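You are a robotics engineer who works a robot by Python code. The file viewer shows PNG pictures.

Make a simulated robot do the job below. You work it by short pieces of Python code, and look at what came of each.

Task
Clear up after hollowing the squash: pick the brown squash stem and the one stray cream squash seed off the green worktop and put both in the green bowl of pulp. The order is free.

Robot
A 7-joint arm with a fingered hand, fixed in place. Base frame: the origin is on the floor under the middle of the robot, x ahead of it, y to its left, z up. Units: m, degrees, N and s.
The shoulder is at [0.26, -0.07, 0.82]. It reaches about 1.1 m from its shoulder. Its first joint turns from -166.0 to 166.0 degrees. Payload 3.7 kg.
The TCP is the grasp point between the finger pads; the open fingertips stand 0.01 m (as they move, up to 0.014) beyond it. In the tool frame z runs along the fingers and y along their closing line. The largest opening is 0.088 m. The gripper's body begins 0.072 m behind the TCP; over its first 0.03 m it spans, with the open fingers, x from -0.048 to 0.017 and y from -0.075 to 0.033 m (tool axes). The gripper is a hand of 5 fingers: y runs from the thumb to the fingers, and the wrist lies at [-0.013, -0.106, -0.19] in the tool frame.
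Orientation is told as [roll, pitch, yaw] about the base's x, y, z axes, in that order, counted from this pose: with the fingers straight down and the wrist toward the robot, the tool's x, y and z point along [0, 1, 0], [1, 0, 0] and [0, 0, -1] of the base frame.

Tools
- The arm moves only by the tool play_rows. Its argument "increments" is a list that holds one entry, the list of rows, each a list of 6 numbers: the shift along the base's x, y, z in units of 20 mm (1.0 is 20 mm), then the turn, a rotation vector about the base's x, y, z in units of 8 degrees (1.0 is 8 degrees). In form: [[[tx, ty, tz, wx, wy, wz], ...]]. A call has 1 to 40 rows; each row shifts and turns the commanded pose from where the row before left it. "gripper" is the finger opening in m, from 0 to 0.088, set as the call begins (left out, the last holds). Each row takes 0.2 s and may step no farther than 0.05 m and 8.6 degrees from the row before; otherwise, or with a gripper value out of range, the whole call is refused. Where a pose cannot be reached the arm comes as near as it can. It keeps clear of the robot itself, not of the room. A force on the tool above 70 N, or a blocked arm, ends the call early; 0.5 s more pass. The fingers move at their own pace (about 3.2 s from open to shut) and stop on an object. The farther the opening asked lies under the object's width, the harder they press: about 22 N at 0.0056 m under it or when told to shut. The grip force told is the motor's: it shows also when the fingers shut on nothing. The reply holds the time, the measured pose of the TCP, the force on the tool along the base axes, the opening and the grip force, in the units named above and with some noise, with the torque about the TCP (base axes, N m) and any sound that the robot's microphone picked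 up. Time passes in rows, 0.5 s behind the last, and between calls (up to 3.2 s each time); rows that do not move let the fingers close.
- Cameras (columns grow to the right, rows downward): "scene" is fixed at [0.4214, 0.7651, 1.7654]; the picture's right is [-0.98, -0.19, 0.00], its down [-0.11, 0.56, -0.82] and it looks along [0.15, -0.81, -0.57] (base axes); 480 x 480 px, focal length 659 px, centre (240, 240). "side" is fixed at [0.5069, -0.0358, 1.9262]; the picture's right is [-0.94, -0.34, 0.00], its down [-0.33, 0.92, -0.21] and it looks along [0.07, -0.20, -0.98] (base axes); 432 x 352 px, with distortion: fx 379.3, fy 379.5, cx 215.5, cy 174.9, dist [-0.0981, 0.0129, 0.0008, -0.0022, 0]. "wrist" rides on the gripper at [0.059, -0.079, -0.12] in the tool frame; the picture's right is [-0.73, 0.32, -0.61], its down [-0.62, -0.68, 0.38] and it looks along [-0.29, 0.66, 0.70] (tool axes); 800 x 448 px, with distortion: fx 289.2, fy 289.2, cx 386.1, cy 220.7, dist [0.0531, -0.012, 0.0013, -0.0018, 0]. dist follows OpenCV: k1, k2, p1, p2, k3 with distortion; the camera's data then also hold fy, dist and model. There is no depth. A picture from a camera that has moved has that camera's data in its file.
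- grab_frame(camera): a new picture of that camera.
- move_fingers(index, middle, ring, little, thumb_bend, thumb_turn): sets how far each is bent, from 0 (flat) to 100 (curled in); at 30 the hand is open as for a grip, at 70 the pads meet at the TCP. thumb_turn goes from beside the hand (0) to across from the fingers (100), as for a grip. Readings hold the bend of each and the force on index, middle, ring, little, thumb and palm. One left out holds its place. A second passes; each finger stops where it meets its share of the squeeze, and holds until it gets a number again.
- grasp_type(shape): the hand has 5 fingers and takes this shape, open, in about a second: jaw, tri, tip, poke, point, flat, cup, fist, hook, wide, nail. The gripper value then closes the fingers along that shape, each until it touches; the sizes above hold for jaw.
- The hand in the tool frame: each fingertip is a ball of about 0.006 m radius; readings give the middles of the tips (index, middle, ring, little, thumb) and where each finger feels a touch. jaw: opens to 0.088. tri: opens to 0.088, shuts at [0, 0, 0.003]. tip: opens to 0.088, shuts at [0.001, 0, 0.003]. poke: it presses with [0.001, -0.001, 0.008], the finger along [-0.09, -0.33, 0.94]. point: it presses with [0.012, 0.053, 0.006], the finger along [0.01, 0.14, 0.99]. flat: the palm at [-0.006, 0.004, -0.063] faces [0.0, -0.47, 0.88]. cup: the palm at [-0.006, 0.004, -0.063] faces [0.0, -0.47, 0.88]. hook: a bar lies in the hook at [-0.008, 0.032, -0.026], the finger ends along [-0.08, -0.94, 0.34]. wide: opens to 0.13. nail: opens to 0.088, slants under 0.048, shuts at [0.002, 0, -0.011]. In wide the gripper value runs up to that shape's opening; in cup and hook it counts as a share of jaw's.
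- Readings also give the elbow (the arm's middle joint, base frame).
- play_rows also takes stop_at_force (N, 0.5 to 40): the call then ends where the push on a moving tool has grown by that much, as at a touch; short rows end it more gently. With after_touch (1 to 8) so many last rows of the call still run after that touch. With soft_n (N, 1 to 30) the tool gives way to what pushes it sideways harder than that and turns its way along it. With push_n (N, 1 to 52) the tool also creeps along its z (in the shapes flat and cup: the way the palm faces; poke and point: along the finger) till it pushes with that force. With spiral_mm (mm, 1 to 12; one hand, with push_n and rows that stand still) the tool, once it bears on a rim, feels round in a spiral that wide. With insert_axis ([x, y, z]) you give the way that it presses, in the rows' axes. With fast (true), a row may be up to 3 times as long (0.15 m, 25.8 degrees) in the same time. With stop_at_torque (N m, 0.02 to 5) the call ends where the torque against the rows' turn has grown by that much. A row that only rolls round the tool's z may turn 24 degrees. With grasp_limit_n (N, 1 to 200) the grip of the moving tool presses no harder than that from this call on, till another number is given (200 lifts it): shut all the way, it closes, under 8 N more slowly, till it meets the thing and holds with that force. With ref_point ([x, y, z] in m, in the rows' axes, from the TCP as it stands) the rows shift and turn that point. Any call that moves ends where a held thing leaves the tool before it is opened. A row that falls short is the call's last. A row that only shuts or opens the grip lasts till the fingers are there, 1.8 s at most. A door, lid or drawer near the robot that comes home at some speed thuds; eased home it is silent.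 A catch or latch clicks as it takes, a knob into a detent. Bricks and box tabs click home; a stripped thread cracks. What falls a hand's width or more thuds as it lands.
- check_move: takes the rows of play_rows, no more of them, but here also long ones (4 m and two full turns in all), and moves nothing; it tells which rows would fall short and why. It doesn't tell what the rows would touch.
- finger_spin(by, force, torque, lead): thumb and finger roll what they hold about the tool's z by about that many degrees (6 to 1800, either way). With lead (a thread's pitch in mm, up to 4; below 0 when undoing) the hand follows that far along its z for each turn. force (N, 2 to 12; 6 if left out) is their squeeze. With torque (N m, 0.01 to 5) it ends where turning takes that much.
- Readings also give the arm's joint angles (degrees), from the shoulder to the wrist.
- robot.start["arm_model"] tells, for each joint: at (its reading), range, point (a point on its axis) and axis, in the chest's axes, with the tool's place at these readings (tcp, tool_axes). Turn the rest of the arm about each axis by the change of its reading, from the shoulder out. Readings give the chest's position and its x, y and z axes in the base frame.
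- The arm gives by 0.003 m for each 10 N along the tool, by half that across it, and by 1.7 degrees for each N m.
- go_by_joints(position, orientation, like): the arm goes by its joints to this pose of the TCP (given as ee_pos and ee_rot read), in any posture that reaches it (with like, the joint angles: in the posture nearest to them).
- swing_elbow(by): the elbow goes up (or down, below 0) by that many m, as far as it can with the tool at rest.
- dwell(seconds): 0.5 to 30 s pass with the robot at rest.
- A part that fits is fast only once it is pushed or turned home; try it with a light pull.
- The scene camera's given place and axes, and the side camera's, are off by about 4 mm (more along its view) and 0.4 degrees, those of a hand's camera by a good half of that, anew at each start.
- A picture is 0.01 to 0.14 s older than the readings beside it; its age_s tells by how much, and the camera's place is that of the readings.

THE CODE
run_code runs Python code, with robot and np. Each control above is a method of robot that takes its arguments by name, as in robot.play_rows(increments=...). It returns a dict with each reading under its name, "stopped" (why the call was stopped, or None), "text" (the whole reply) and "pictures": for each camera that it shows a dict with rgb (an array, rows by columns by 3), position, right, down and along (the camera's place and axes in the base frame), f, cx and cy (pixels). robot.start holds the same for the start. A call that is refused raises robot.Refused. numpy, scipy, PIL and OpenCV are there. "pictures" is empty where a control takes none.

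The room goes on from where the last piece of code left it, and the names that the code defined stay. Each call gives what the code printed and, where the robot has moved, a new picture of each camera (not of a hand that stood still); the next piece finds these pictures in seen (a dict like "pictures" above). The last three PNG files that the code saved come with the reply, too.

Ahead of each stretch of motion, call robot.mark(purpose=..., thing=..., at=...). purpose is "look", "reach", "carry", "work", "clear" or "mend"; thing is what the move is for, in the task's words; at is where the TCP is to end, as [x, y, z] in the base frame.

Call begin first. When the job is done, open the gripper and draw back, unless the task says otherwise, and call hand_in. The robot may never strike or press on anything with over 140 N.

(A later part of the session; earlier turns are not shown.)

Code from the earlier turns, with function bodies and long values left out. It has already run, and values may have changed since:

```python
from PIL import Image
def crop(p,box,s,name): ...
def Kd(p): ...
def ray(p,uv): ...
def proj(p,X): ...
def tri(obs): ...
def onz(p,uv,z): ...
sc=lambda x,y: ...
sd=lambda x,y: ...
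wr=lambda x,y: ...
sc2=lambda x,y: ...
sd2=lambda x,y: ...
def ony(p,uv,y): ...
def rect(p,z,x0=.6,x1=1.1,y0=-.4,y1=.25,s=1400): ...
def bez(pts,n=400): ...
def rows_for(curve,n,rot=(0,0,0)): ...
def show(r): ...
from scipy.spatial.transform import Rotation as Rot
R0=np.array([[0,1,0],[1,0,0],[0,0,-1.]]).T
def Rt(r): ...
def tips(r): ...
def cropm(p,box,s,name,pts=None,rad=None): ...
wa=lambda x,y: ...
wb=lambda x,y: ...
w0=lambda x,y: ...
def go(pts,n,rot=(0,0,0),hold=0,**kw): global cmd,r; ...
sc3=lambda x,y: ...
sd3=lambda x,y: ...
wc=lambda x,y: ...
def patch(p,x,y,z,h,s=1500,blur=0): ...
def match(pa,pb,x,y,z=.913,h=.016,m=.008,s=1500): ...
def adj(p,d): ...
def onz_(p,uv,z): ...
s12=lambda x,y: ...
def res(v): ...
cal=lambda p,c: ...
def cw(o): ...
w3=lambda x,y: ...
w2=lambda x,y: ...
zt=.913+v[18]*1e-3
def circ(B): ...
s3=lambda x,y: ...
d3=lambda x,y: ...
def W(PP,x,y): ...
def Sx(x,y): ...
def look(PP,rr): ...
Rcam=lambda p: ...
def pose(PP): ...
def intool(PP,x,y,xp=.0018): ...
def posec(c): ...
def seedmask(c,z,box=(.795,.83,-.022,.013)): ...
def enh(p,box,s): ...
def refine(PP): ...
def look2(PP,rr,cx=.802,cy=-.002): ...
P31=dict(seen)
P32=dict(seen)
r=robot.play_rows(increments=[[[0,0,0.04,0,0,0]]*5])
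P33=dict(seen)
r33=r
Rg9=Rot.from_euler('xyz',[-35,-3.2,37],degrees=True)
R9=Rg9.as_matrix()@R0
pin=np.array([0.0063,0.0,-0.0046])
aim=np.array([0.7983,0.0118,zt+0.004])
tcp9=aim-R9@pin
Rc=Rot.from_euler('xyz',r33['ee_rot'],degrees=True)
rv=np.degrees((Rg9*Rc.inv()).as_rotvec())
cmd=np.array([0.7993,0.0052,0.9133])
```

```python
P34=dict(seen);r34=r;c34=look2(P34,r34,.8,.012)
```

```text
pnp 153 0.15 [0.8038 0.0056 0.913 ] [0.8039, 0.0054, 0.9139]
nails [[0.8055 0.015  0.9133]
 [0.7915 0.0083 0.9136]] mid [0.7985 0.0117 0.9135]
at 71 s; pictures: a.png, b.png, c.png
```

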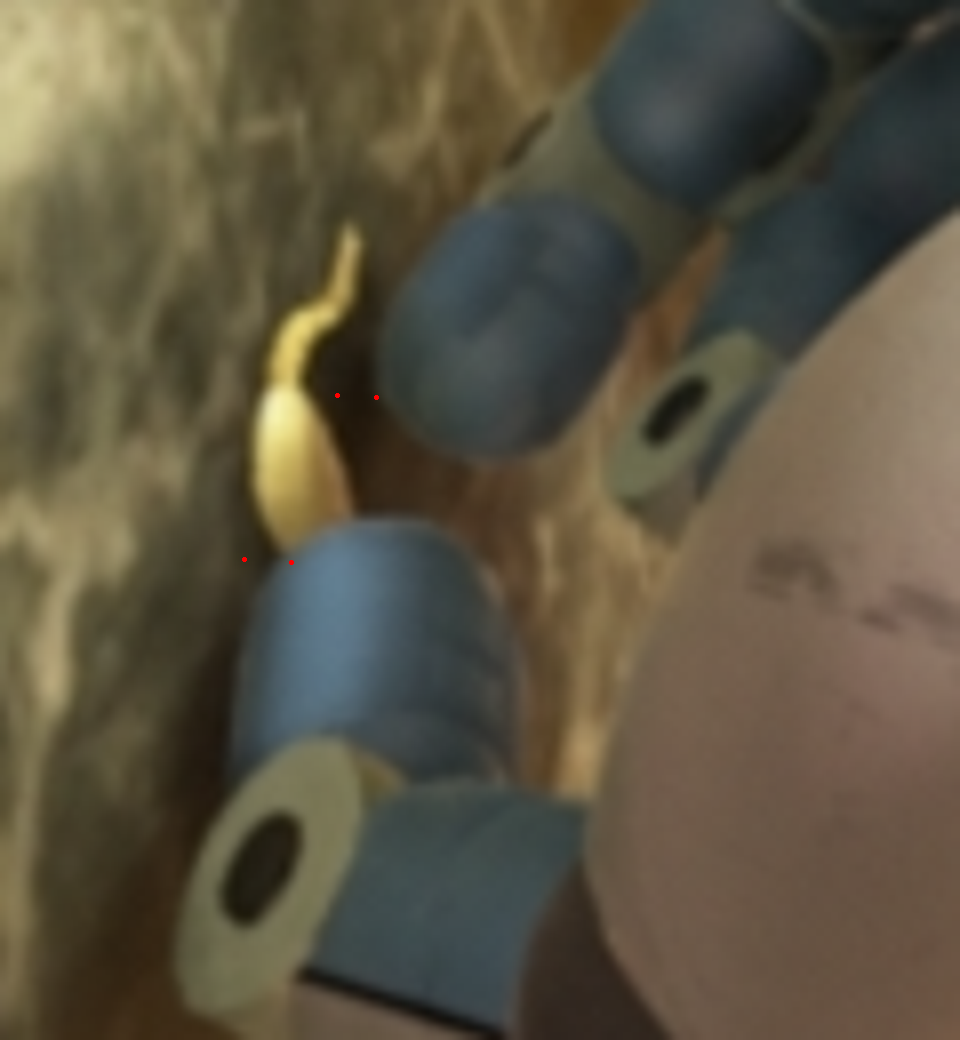

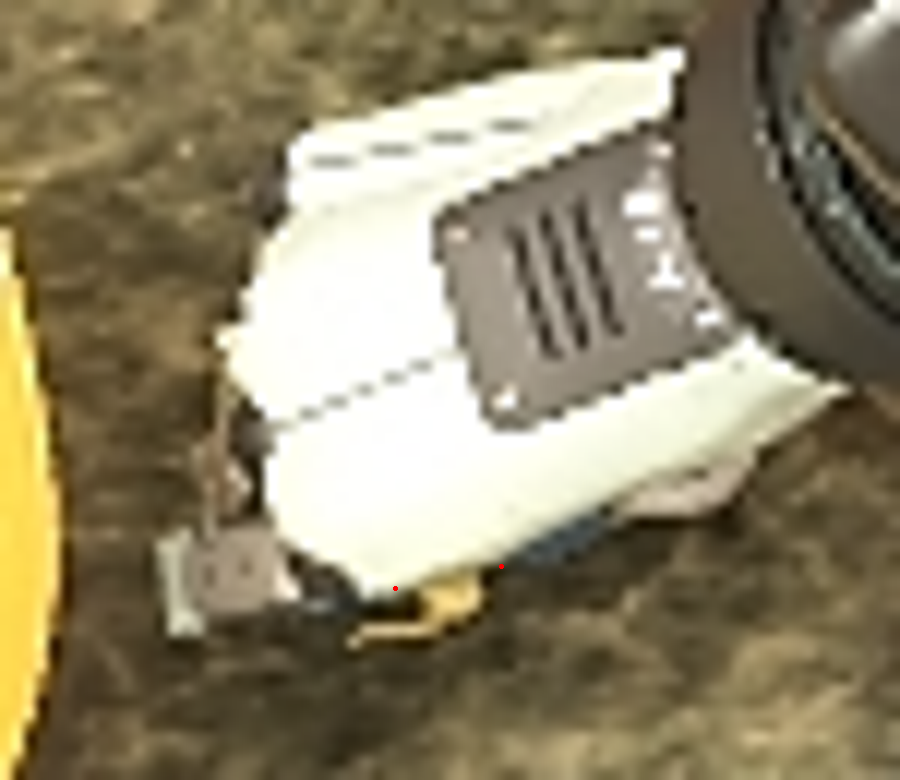

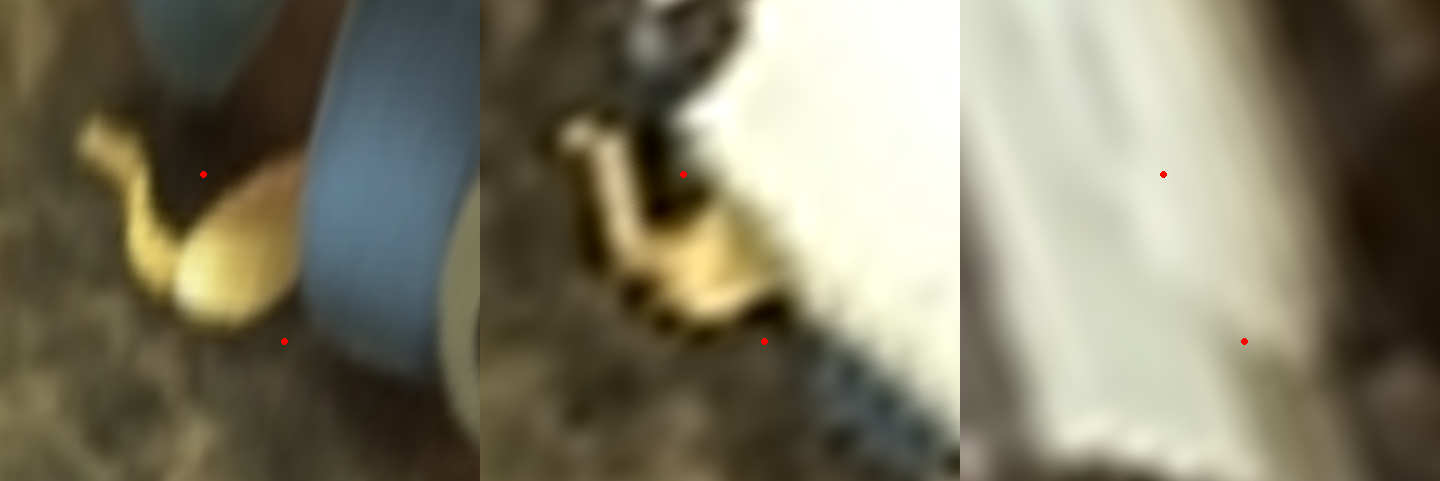

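```python
r=robot.play_rows(increments=[[[0,0,-0.09,0,0,0]]*2+[[0]*6]*3],push_n=4,insert_axis=[0,0,-1]);show(r)
```

```text
t: 72.0
ee_pos: [0.8036, 0.0059, 0.9092]
ee_rot: [-35.1, -3.3, 36.9]
ft_force: [0.9, -1.2, 6.3]
mean force: [1.27, -1.56, 6.6]
ft_torque: [0.03, 0.02, -0.01]
width: 0.0093
finger_force: 0.0
shape: nail
bend: [73.0, 93.0, 95.0, 96.0, 50.0, 100.0]
finger forces: [2.2, 0.1, 0.1, 0.1, 3.3, 0.1]
fingertips: [[0.0026, 0.0109, -0.0098], [-0.0078, -0.0031, -0.0402], [-0.0204, -0.0055, -0.046], [-0.029, -0.0067, -0.0519], [0.0014, -0.0113, -0.0124]]
touch: [[0.0052, 0.0068, -0.0044], -, -, -, [0.0059, -0.0073, -0.0055]]
joint angles: [-25.9, 0.6, -13.6, 127.1, -84.8, 8.6, 44.9]
elbow: [0.306, -0.0607, 1.2898]
joints allow a turn about the tool's z of: [0.0, 0.0]
chest position: [0.2609, -0.0012, 0.8201]
chest axes: [[1.0, 0.0, -0.0009], [0.0, 1.0, 0.0003], [0.0009, -0.0003, 1.0]]
at 72 s; pictures: scene, wrist, side
```

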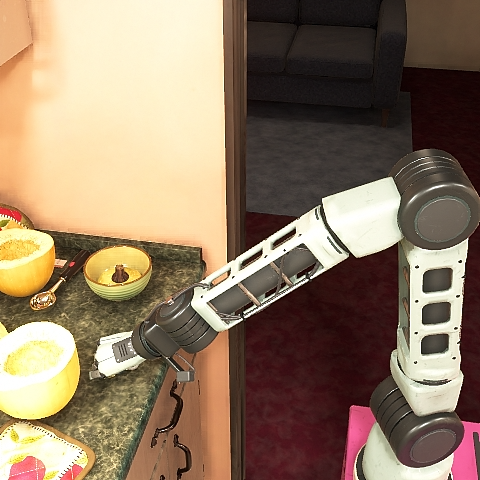

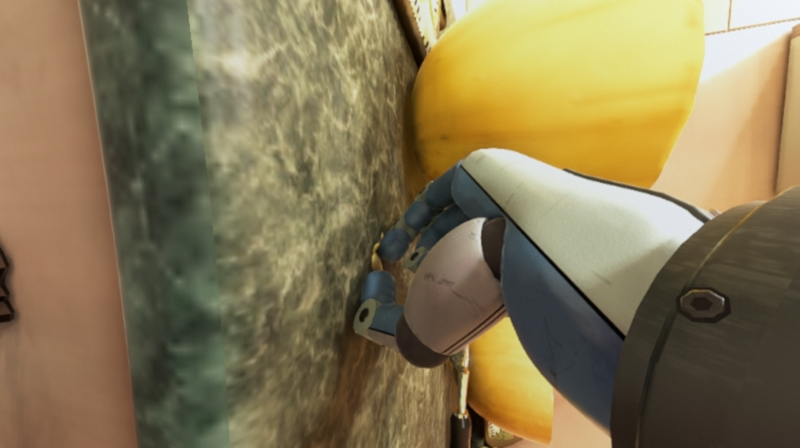

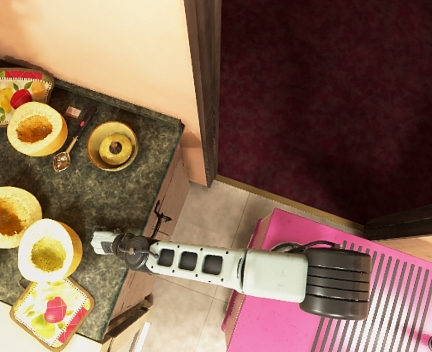

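```python
P35=dict(seen);r35=r;c35=look2(P35,r35,.8,.012)
```

```text
pnp 131 0.16 [0.8031 0.0058 0.9086] [0.8036, 0.0059, 0.9092]
nails [[0.8052 0.0163 0.9083]
 [0.7911 0.0069 0.9098]] mid [0.7981 0.0116 0.9091]
touch [0.8044 0.0152 0.9096]
touch [0.7924 0.0077 0.9092]
at 72 s; pictures: a.png, b.png, c.png
```

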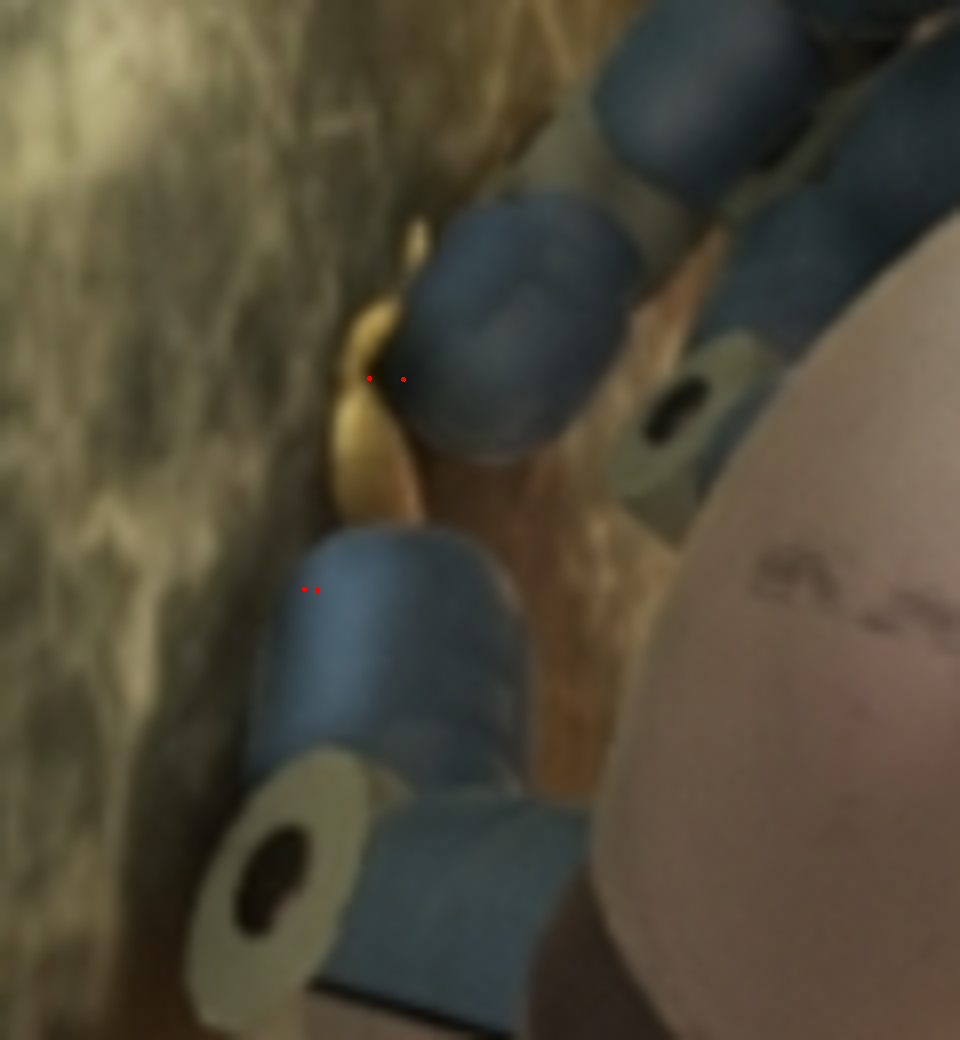

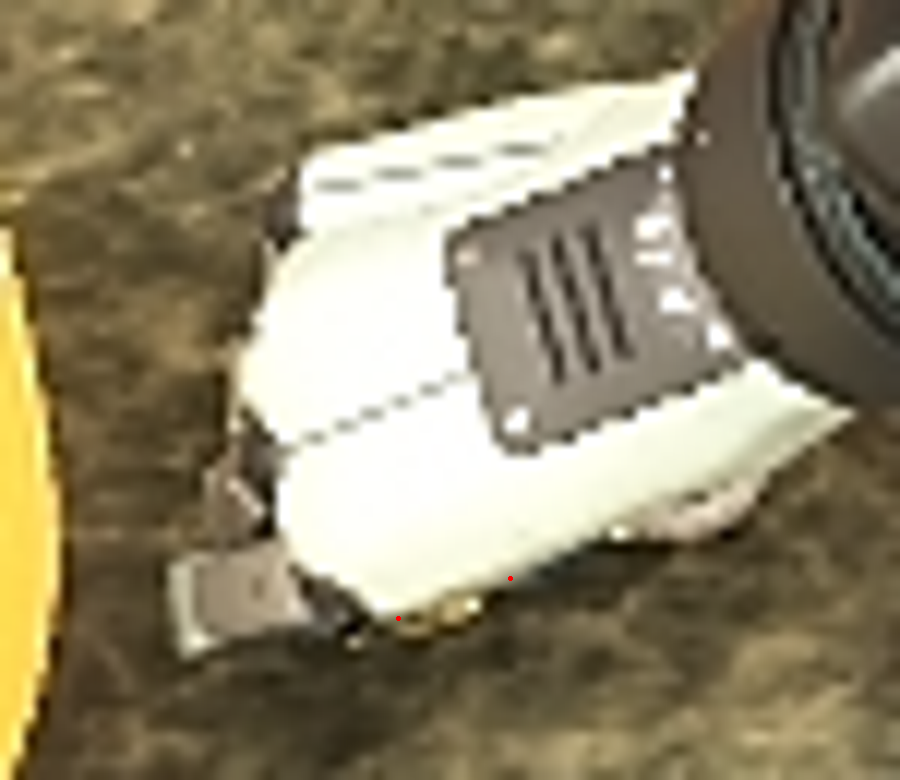

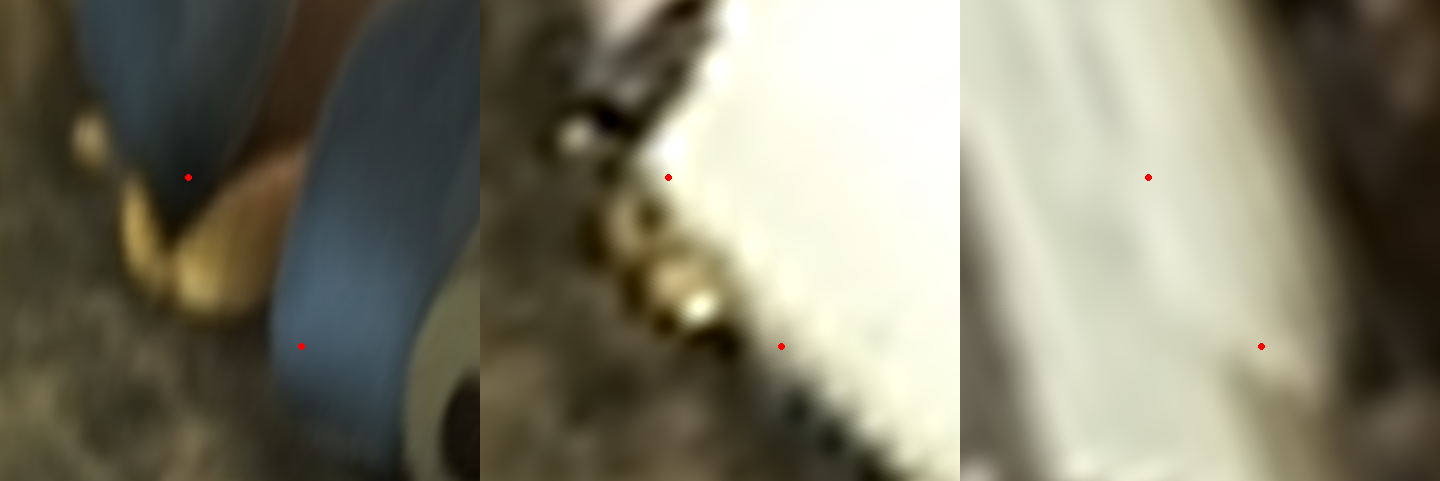

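```python
print(seen.keys())
PP={k:robot.grab_frame(camera=k)['pictures'][k] for k in ('wrist','scene','side')}
c,p_,R_=look2(PP,r,cx=.8,cy=.012)
Image.fromarray(enh(PP['wrist'],(345,218,420,300),12)).save('b.png')
Image.fromarray(np.asarray(PP['wrist']['rgb']).astype(np.uint8)).save('a.png')
```

```text
dict_keys(['scene', 'wrist', 'side'])
pnp 131 0.15 [0.8031 0.0058 0.9086] [0.8036, 0.0059, 0.9092]
nails [[0.8052 0.0163 0.9083]
 [0.7911 0.0069 0.9098]] mid [0.7981 0.0116 0.9091]
touch [0.8044 0.0152 0.9096]
touch [0.7924 0.0077 0.9093]
at 72 s; pictures: c.png, b.png, a.png
```

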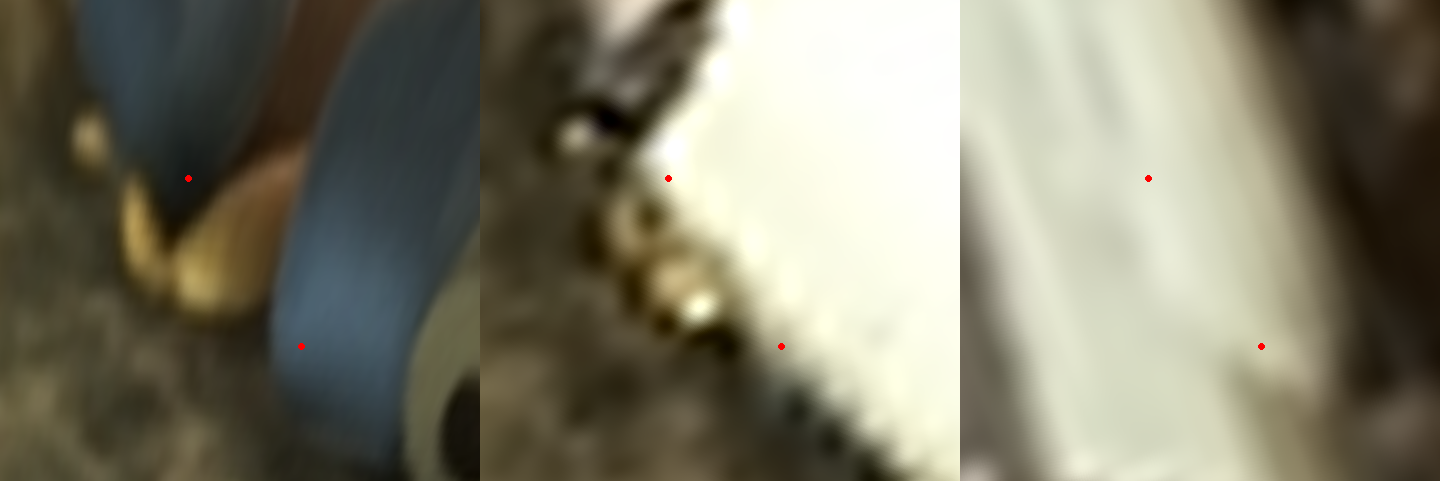

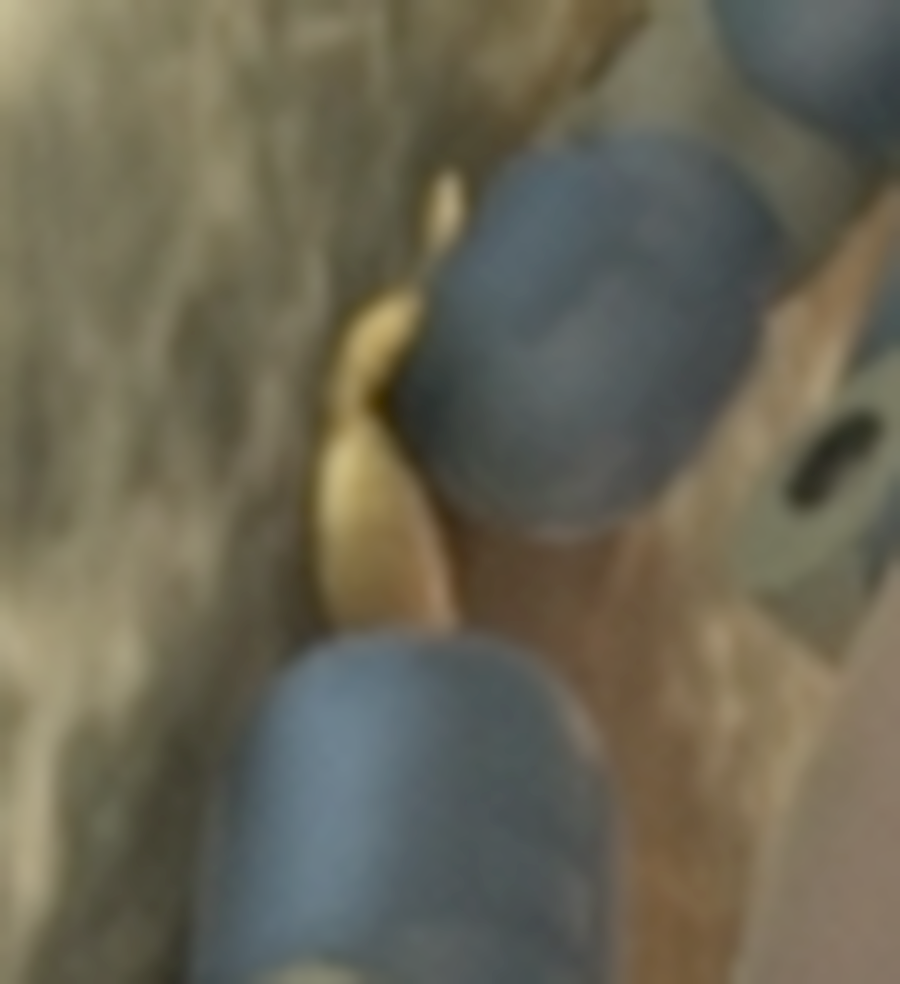

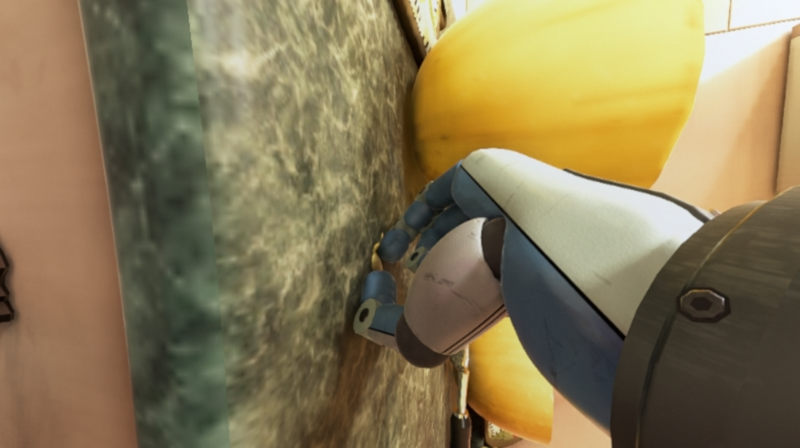

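```python
robot.mark(purpose="reach", thing="cream squash seed", at=[0.8035,0.0058,0.909])
r=robot.play_rows(increments=[[[0]*6]*6],gripper=0.004,grasp_limit_n=5,push_n=4,insert_axis=[0,0,-1]);show(r);r36=r
```

```text
t: 73.4
ee_pos: [0.8036, 0.0063, 0.9088]
ee_rot: [-35.1, -3.4, 36.9]
ft_force: [0.9, -0.3, 5.8]
mean force: [0.27, -0.36, 3.69]
ft_torque: [0.03, 0.04, -0.02]
width: 0.0051
finger_force: 5.1
shape: nail
bend: [75.0, 99.0, 100.0, 100.0, 50.0, 100.0]
finger forces: [4.7, 0.0, 0.0, 0.0, 3.3, 0.0]
fingertips: [[0.0026, 0.0076, -0.0118], [-0.0069, -0.0019, -0.0479], [-0.0219, -0.0046, -0.0531], [-0.0308, -0.0058, -0.0571], [0.002, -0.0067, -0.0129]]
touch: [[0.0046, 0.0029, -0.0069], -, -, -, [0.0057, -0.003, -0.0074]]
joint angles: [-25.9, 0.7, -13.6, 127.2, -85.2, 8.6, 45.3]
elbow: [0.3043, -0.0622, 1.2868]
joints allow a turn about the tool's z of: [0.0, 0.0]
chest position: [0.2609, -0.0011, 0.8201]
chest axes: [[1.0, 0.0, -0.0008], [0.0, 1.0, 0.0002], [0.0008, -0.0002, 1.0]]
at 73 s; pictures: scene, wrist, side
```

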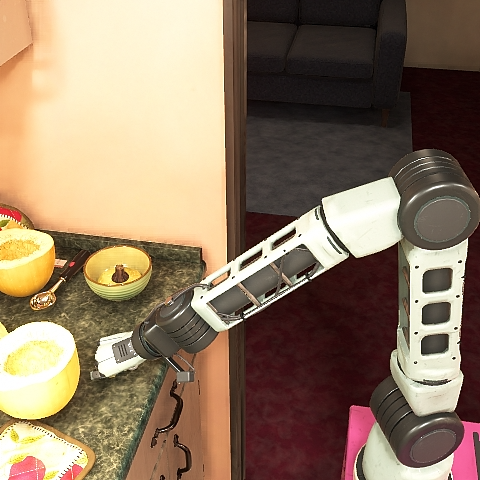

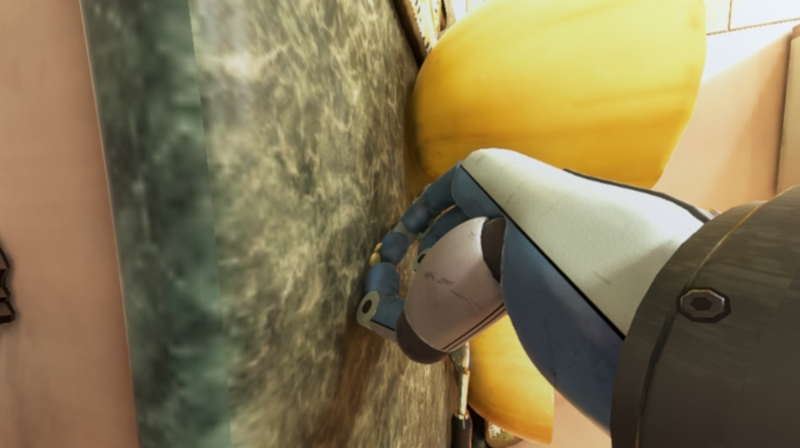

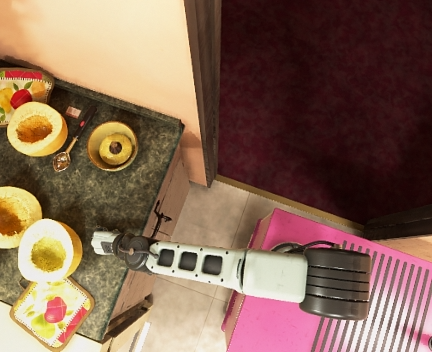

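```python
P36=dict(seen);c,p_,R_=look2(P36,r,cx=.8,cy=.012)
Image.fromarray(np.hstack([enh(q['wrist'],(350,218,415,300),10) for q in (PP,P36)])).save('b.png')
```

```text
pnp 137 0.15 [0.8029 0.0061 0.9082] [0.8036, 0.0063, 0.9088]
nails [[0.8016 0.0155 0.9093]
 [0.7941 0.0106 0.9098]] mid [0.7979 0.0131 0.9096]
touch [0.8004 0.0139 0.9114]
touch [0.795  0.0113 0.9108]
at 73 s; pictures: a.png, c.png, b.png
```

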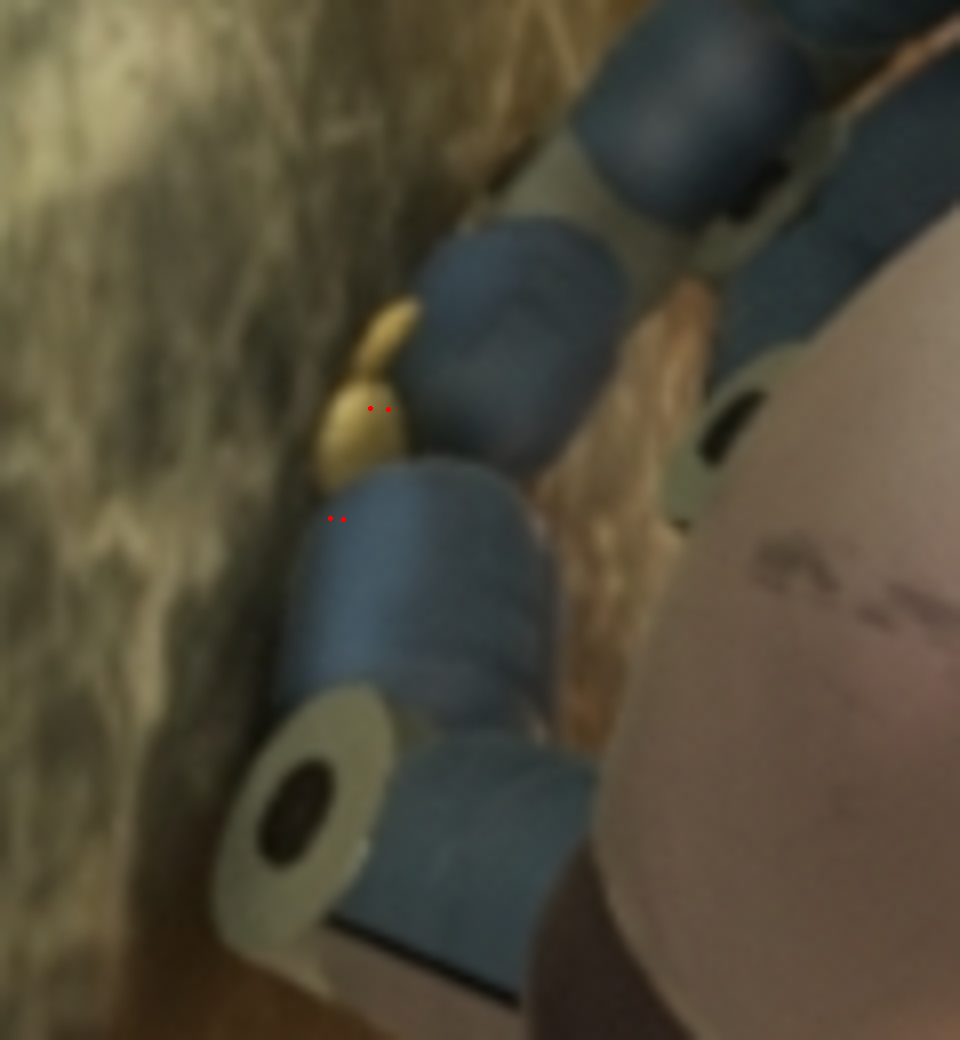

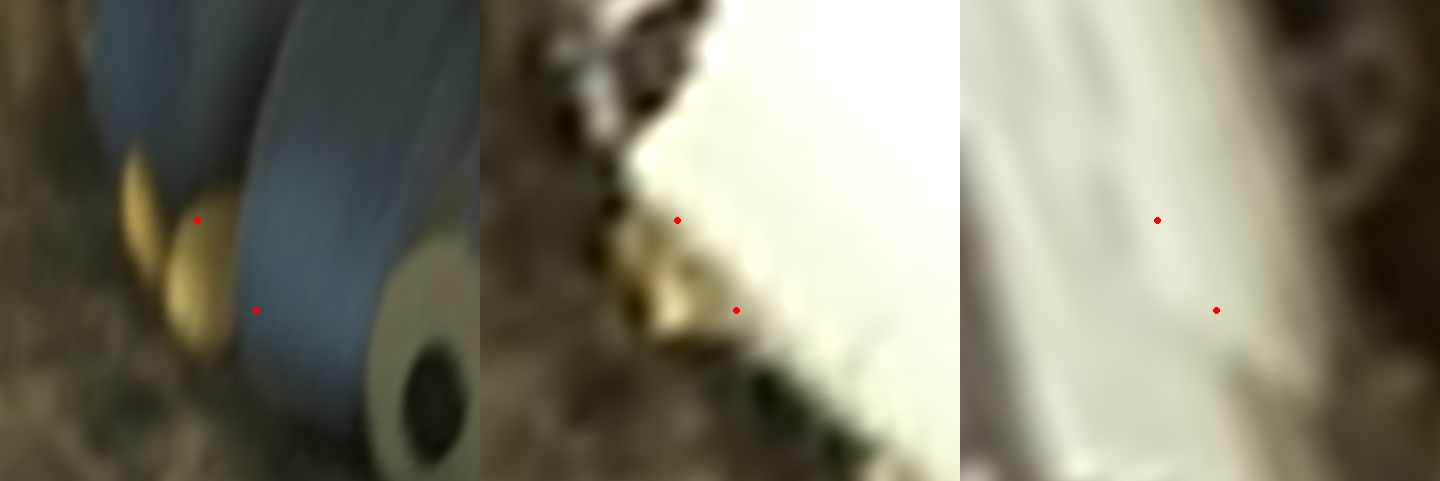

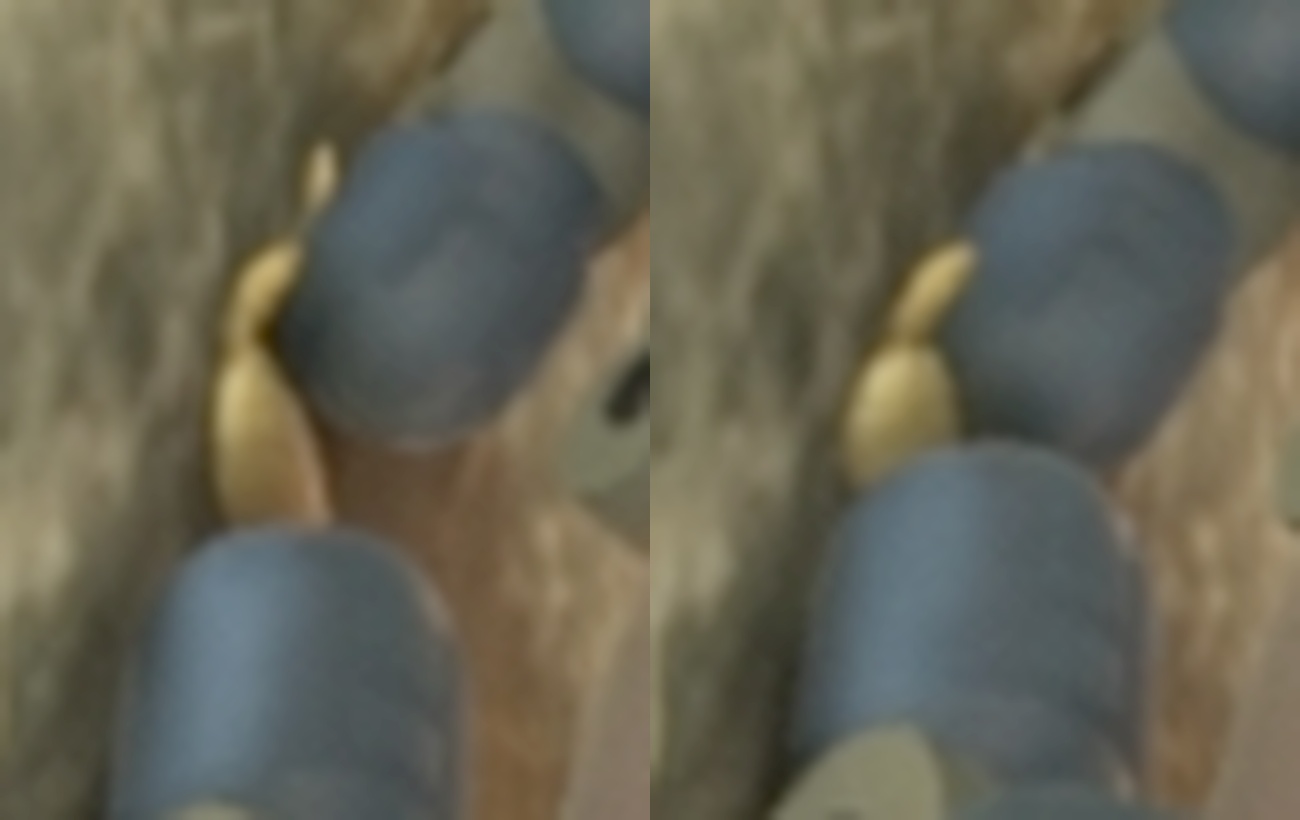

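```python
def avgpic(cam,n=8):
    G=[robot.grab_frame(camera=cam) for _ in range(n)]
    p=dict(G[-1]['pictures'][cam]);p['rgb']=np.mean([np.asarray(g['pictures'][cam]['rgb'],float) for g in G],0)
    return p,G
pw,G=avgpic('wrist')
print(G[0]['text']);print(G[-1]['text'])
ps,_=avgpic('scene')
Image.fromarray(np.hstack([enh(q,(355,228,410,290),12) for q in (PP['wrist'],pw)])).save('b.png')
Image.fromarray(np.hstack([enh(q,(80,355,115,390),18) for q in (PP['scene'],ps)])).save('a.png')
```

```text
taken
taken
at 73 s; pictures: b.png, a.png
```

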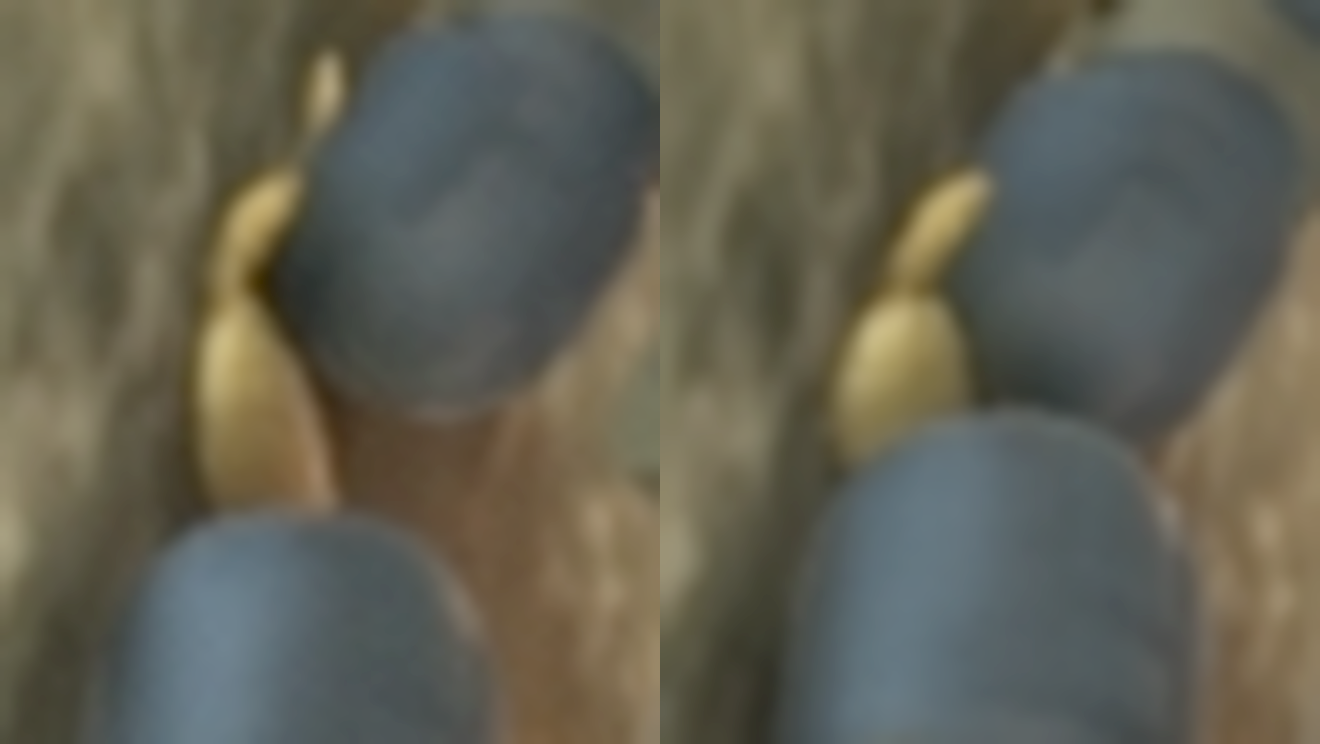

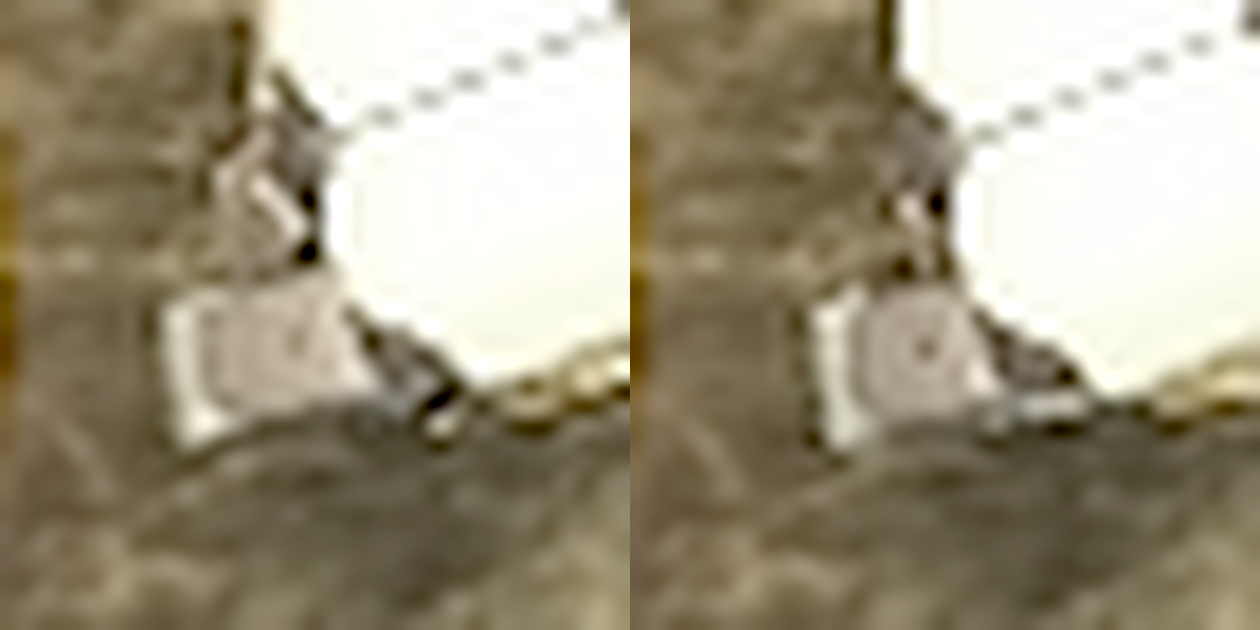

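```python
robot.mark(purpose="carry", thing="cream squash seed", at=[0.855,-0.183,0.97])
r=robot.play_rows(increments=[[[0,0,0.025,0,0,0]]*10+[[0,0,0.05,0,0,0]]*3],gripper=0.0008,grasp_limit_n=2.5);show(r);r37=r
```

```text
t: 75.5
ee_pos: [0.8046, 0.0065, 0.9121]
ee_rot: [-35.1, -3.3, 36.8]
ft_force: [-0.6, -0.2, -0.3]
ft_torque: [0.01, 0.01, 0.03]
width: 0.0
finger_force: 2.3
shape: nail
bend: [75.0, 94.0, 96.0, 97.0, 55.0, 100.0]
finger forces: [0.0, 0.1, 0.0, 0.0, 0.0, 0.0]
fingertips: [[0.003, 0.0053, -0.01], [-0.0076, -0.0038, -0.0418], [-0.0205, -0.0057, -0.0483], [-0.0299, -0.0066, -0.0538], [0.0024, -0.0049, -0.0115]]
joint angles: [-25.8, 0.6, -13.5, 126.7, -81.4, 8.8, 41.5]
elbow: [0.3049, -0.0595, 1.2861]
joints allow a turn about the tool's z of: [0.0, 0.0]
chest position: [0.261, -0.0012, 0.82]
chest axes: [[1.0, 0.0, -0.001], [0.0, 1.0, 0.0002], [0.001, -0.0002, 1.0]]
stopped in row 9: the held thing left the tool; the commanded pose is now the measured one
at 75 s; pictures: scene, wrist, side
```

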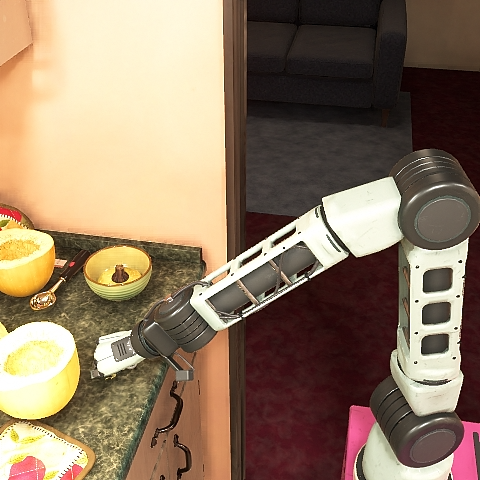

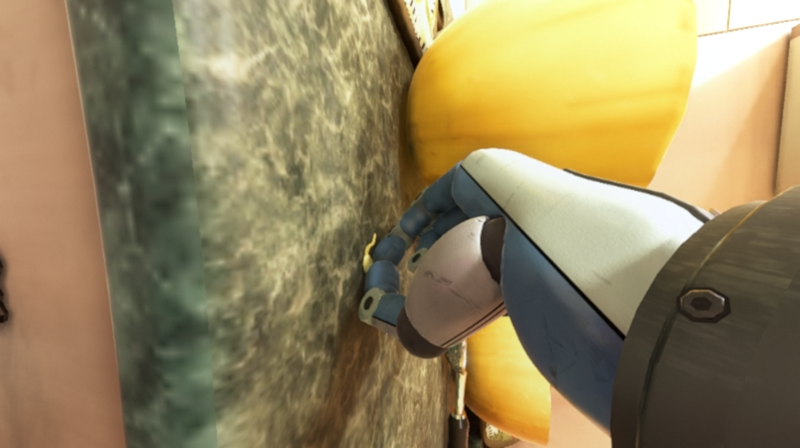

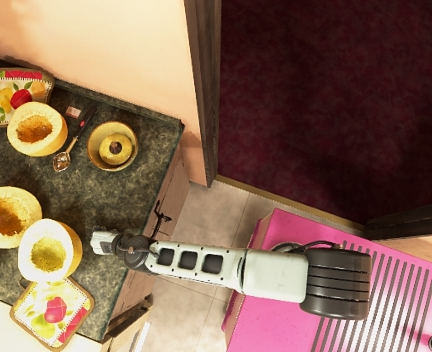

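```python
P37=dict(seen);c,p_,R_=look2(P37,r,cx=.8,cy=.012)
Image.fromarray(np.hstack([enh(q['wrist'],(335,218,410,300),9) for q in (P36,P37)])).save('b.png')
```

```text
pnp 150 0.15 [0.804  0.0063 0.9112] [0.8046, 0.0065, 0.9121]
nails [[0.8014 0.0138 0.9105]
 [0.797  0.0115 0.9115]] mid [0.7992 0.0127 0.911 ]
at 75 s; pictures: a.png, c.png, b.png
```

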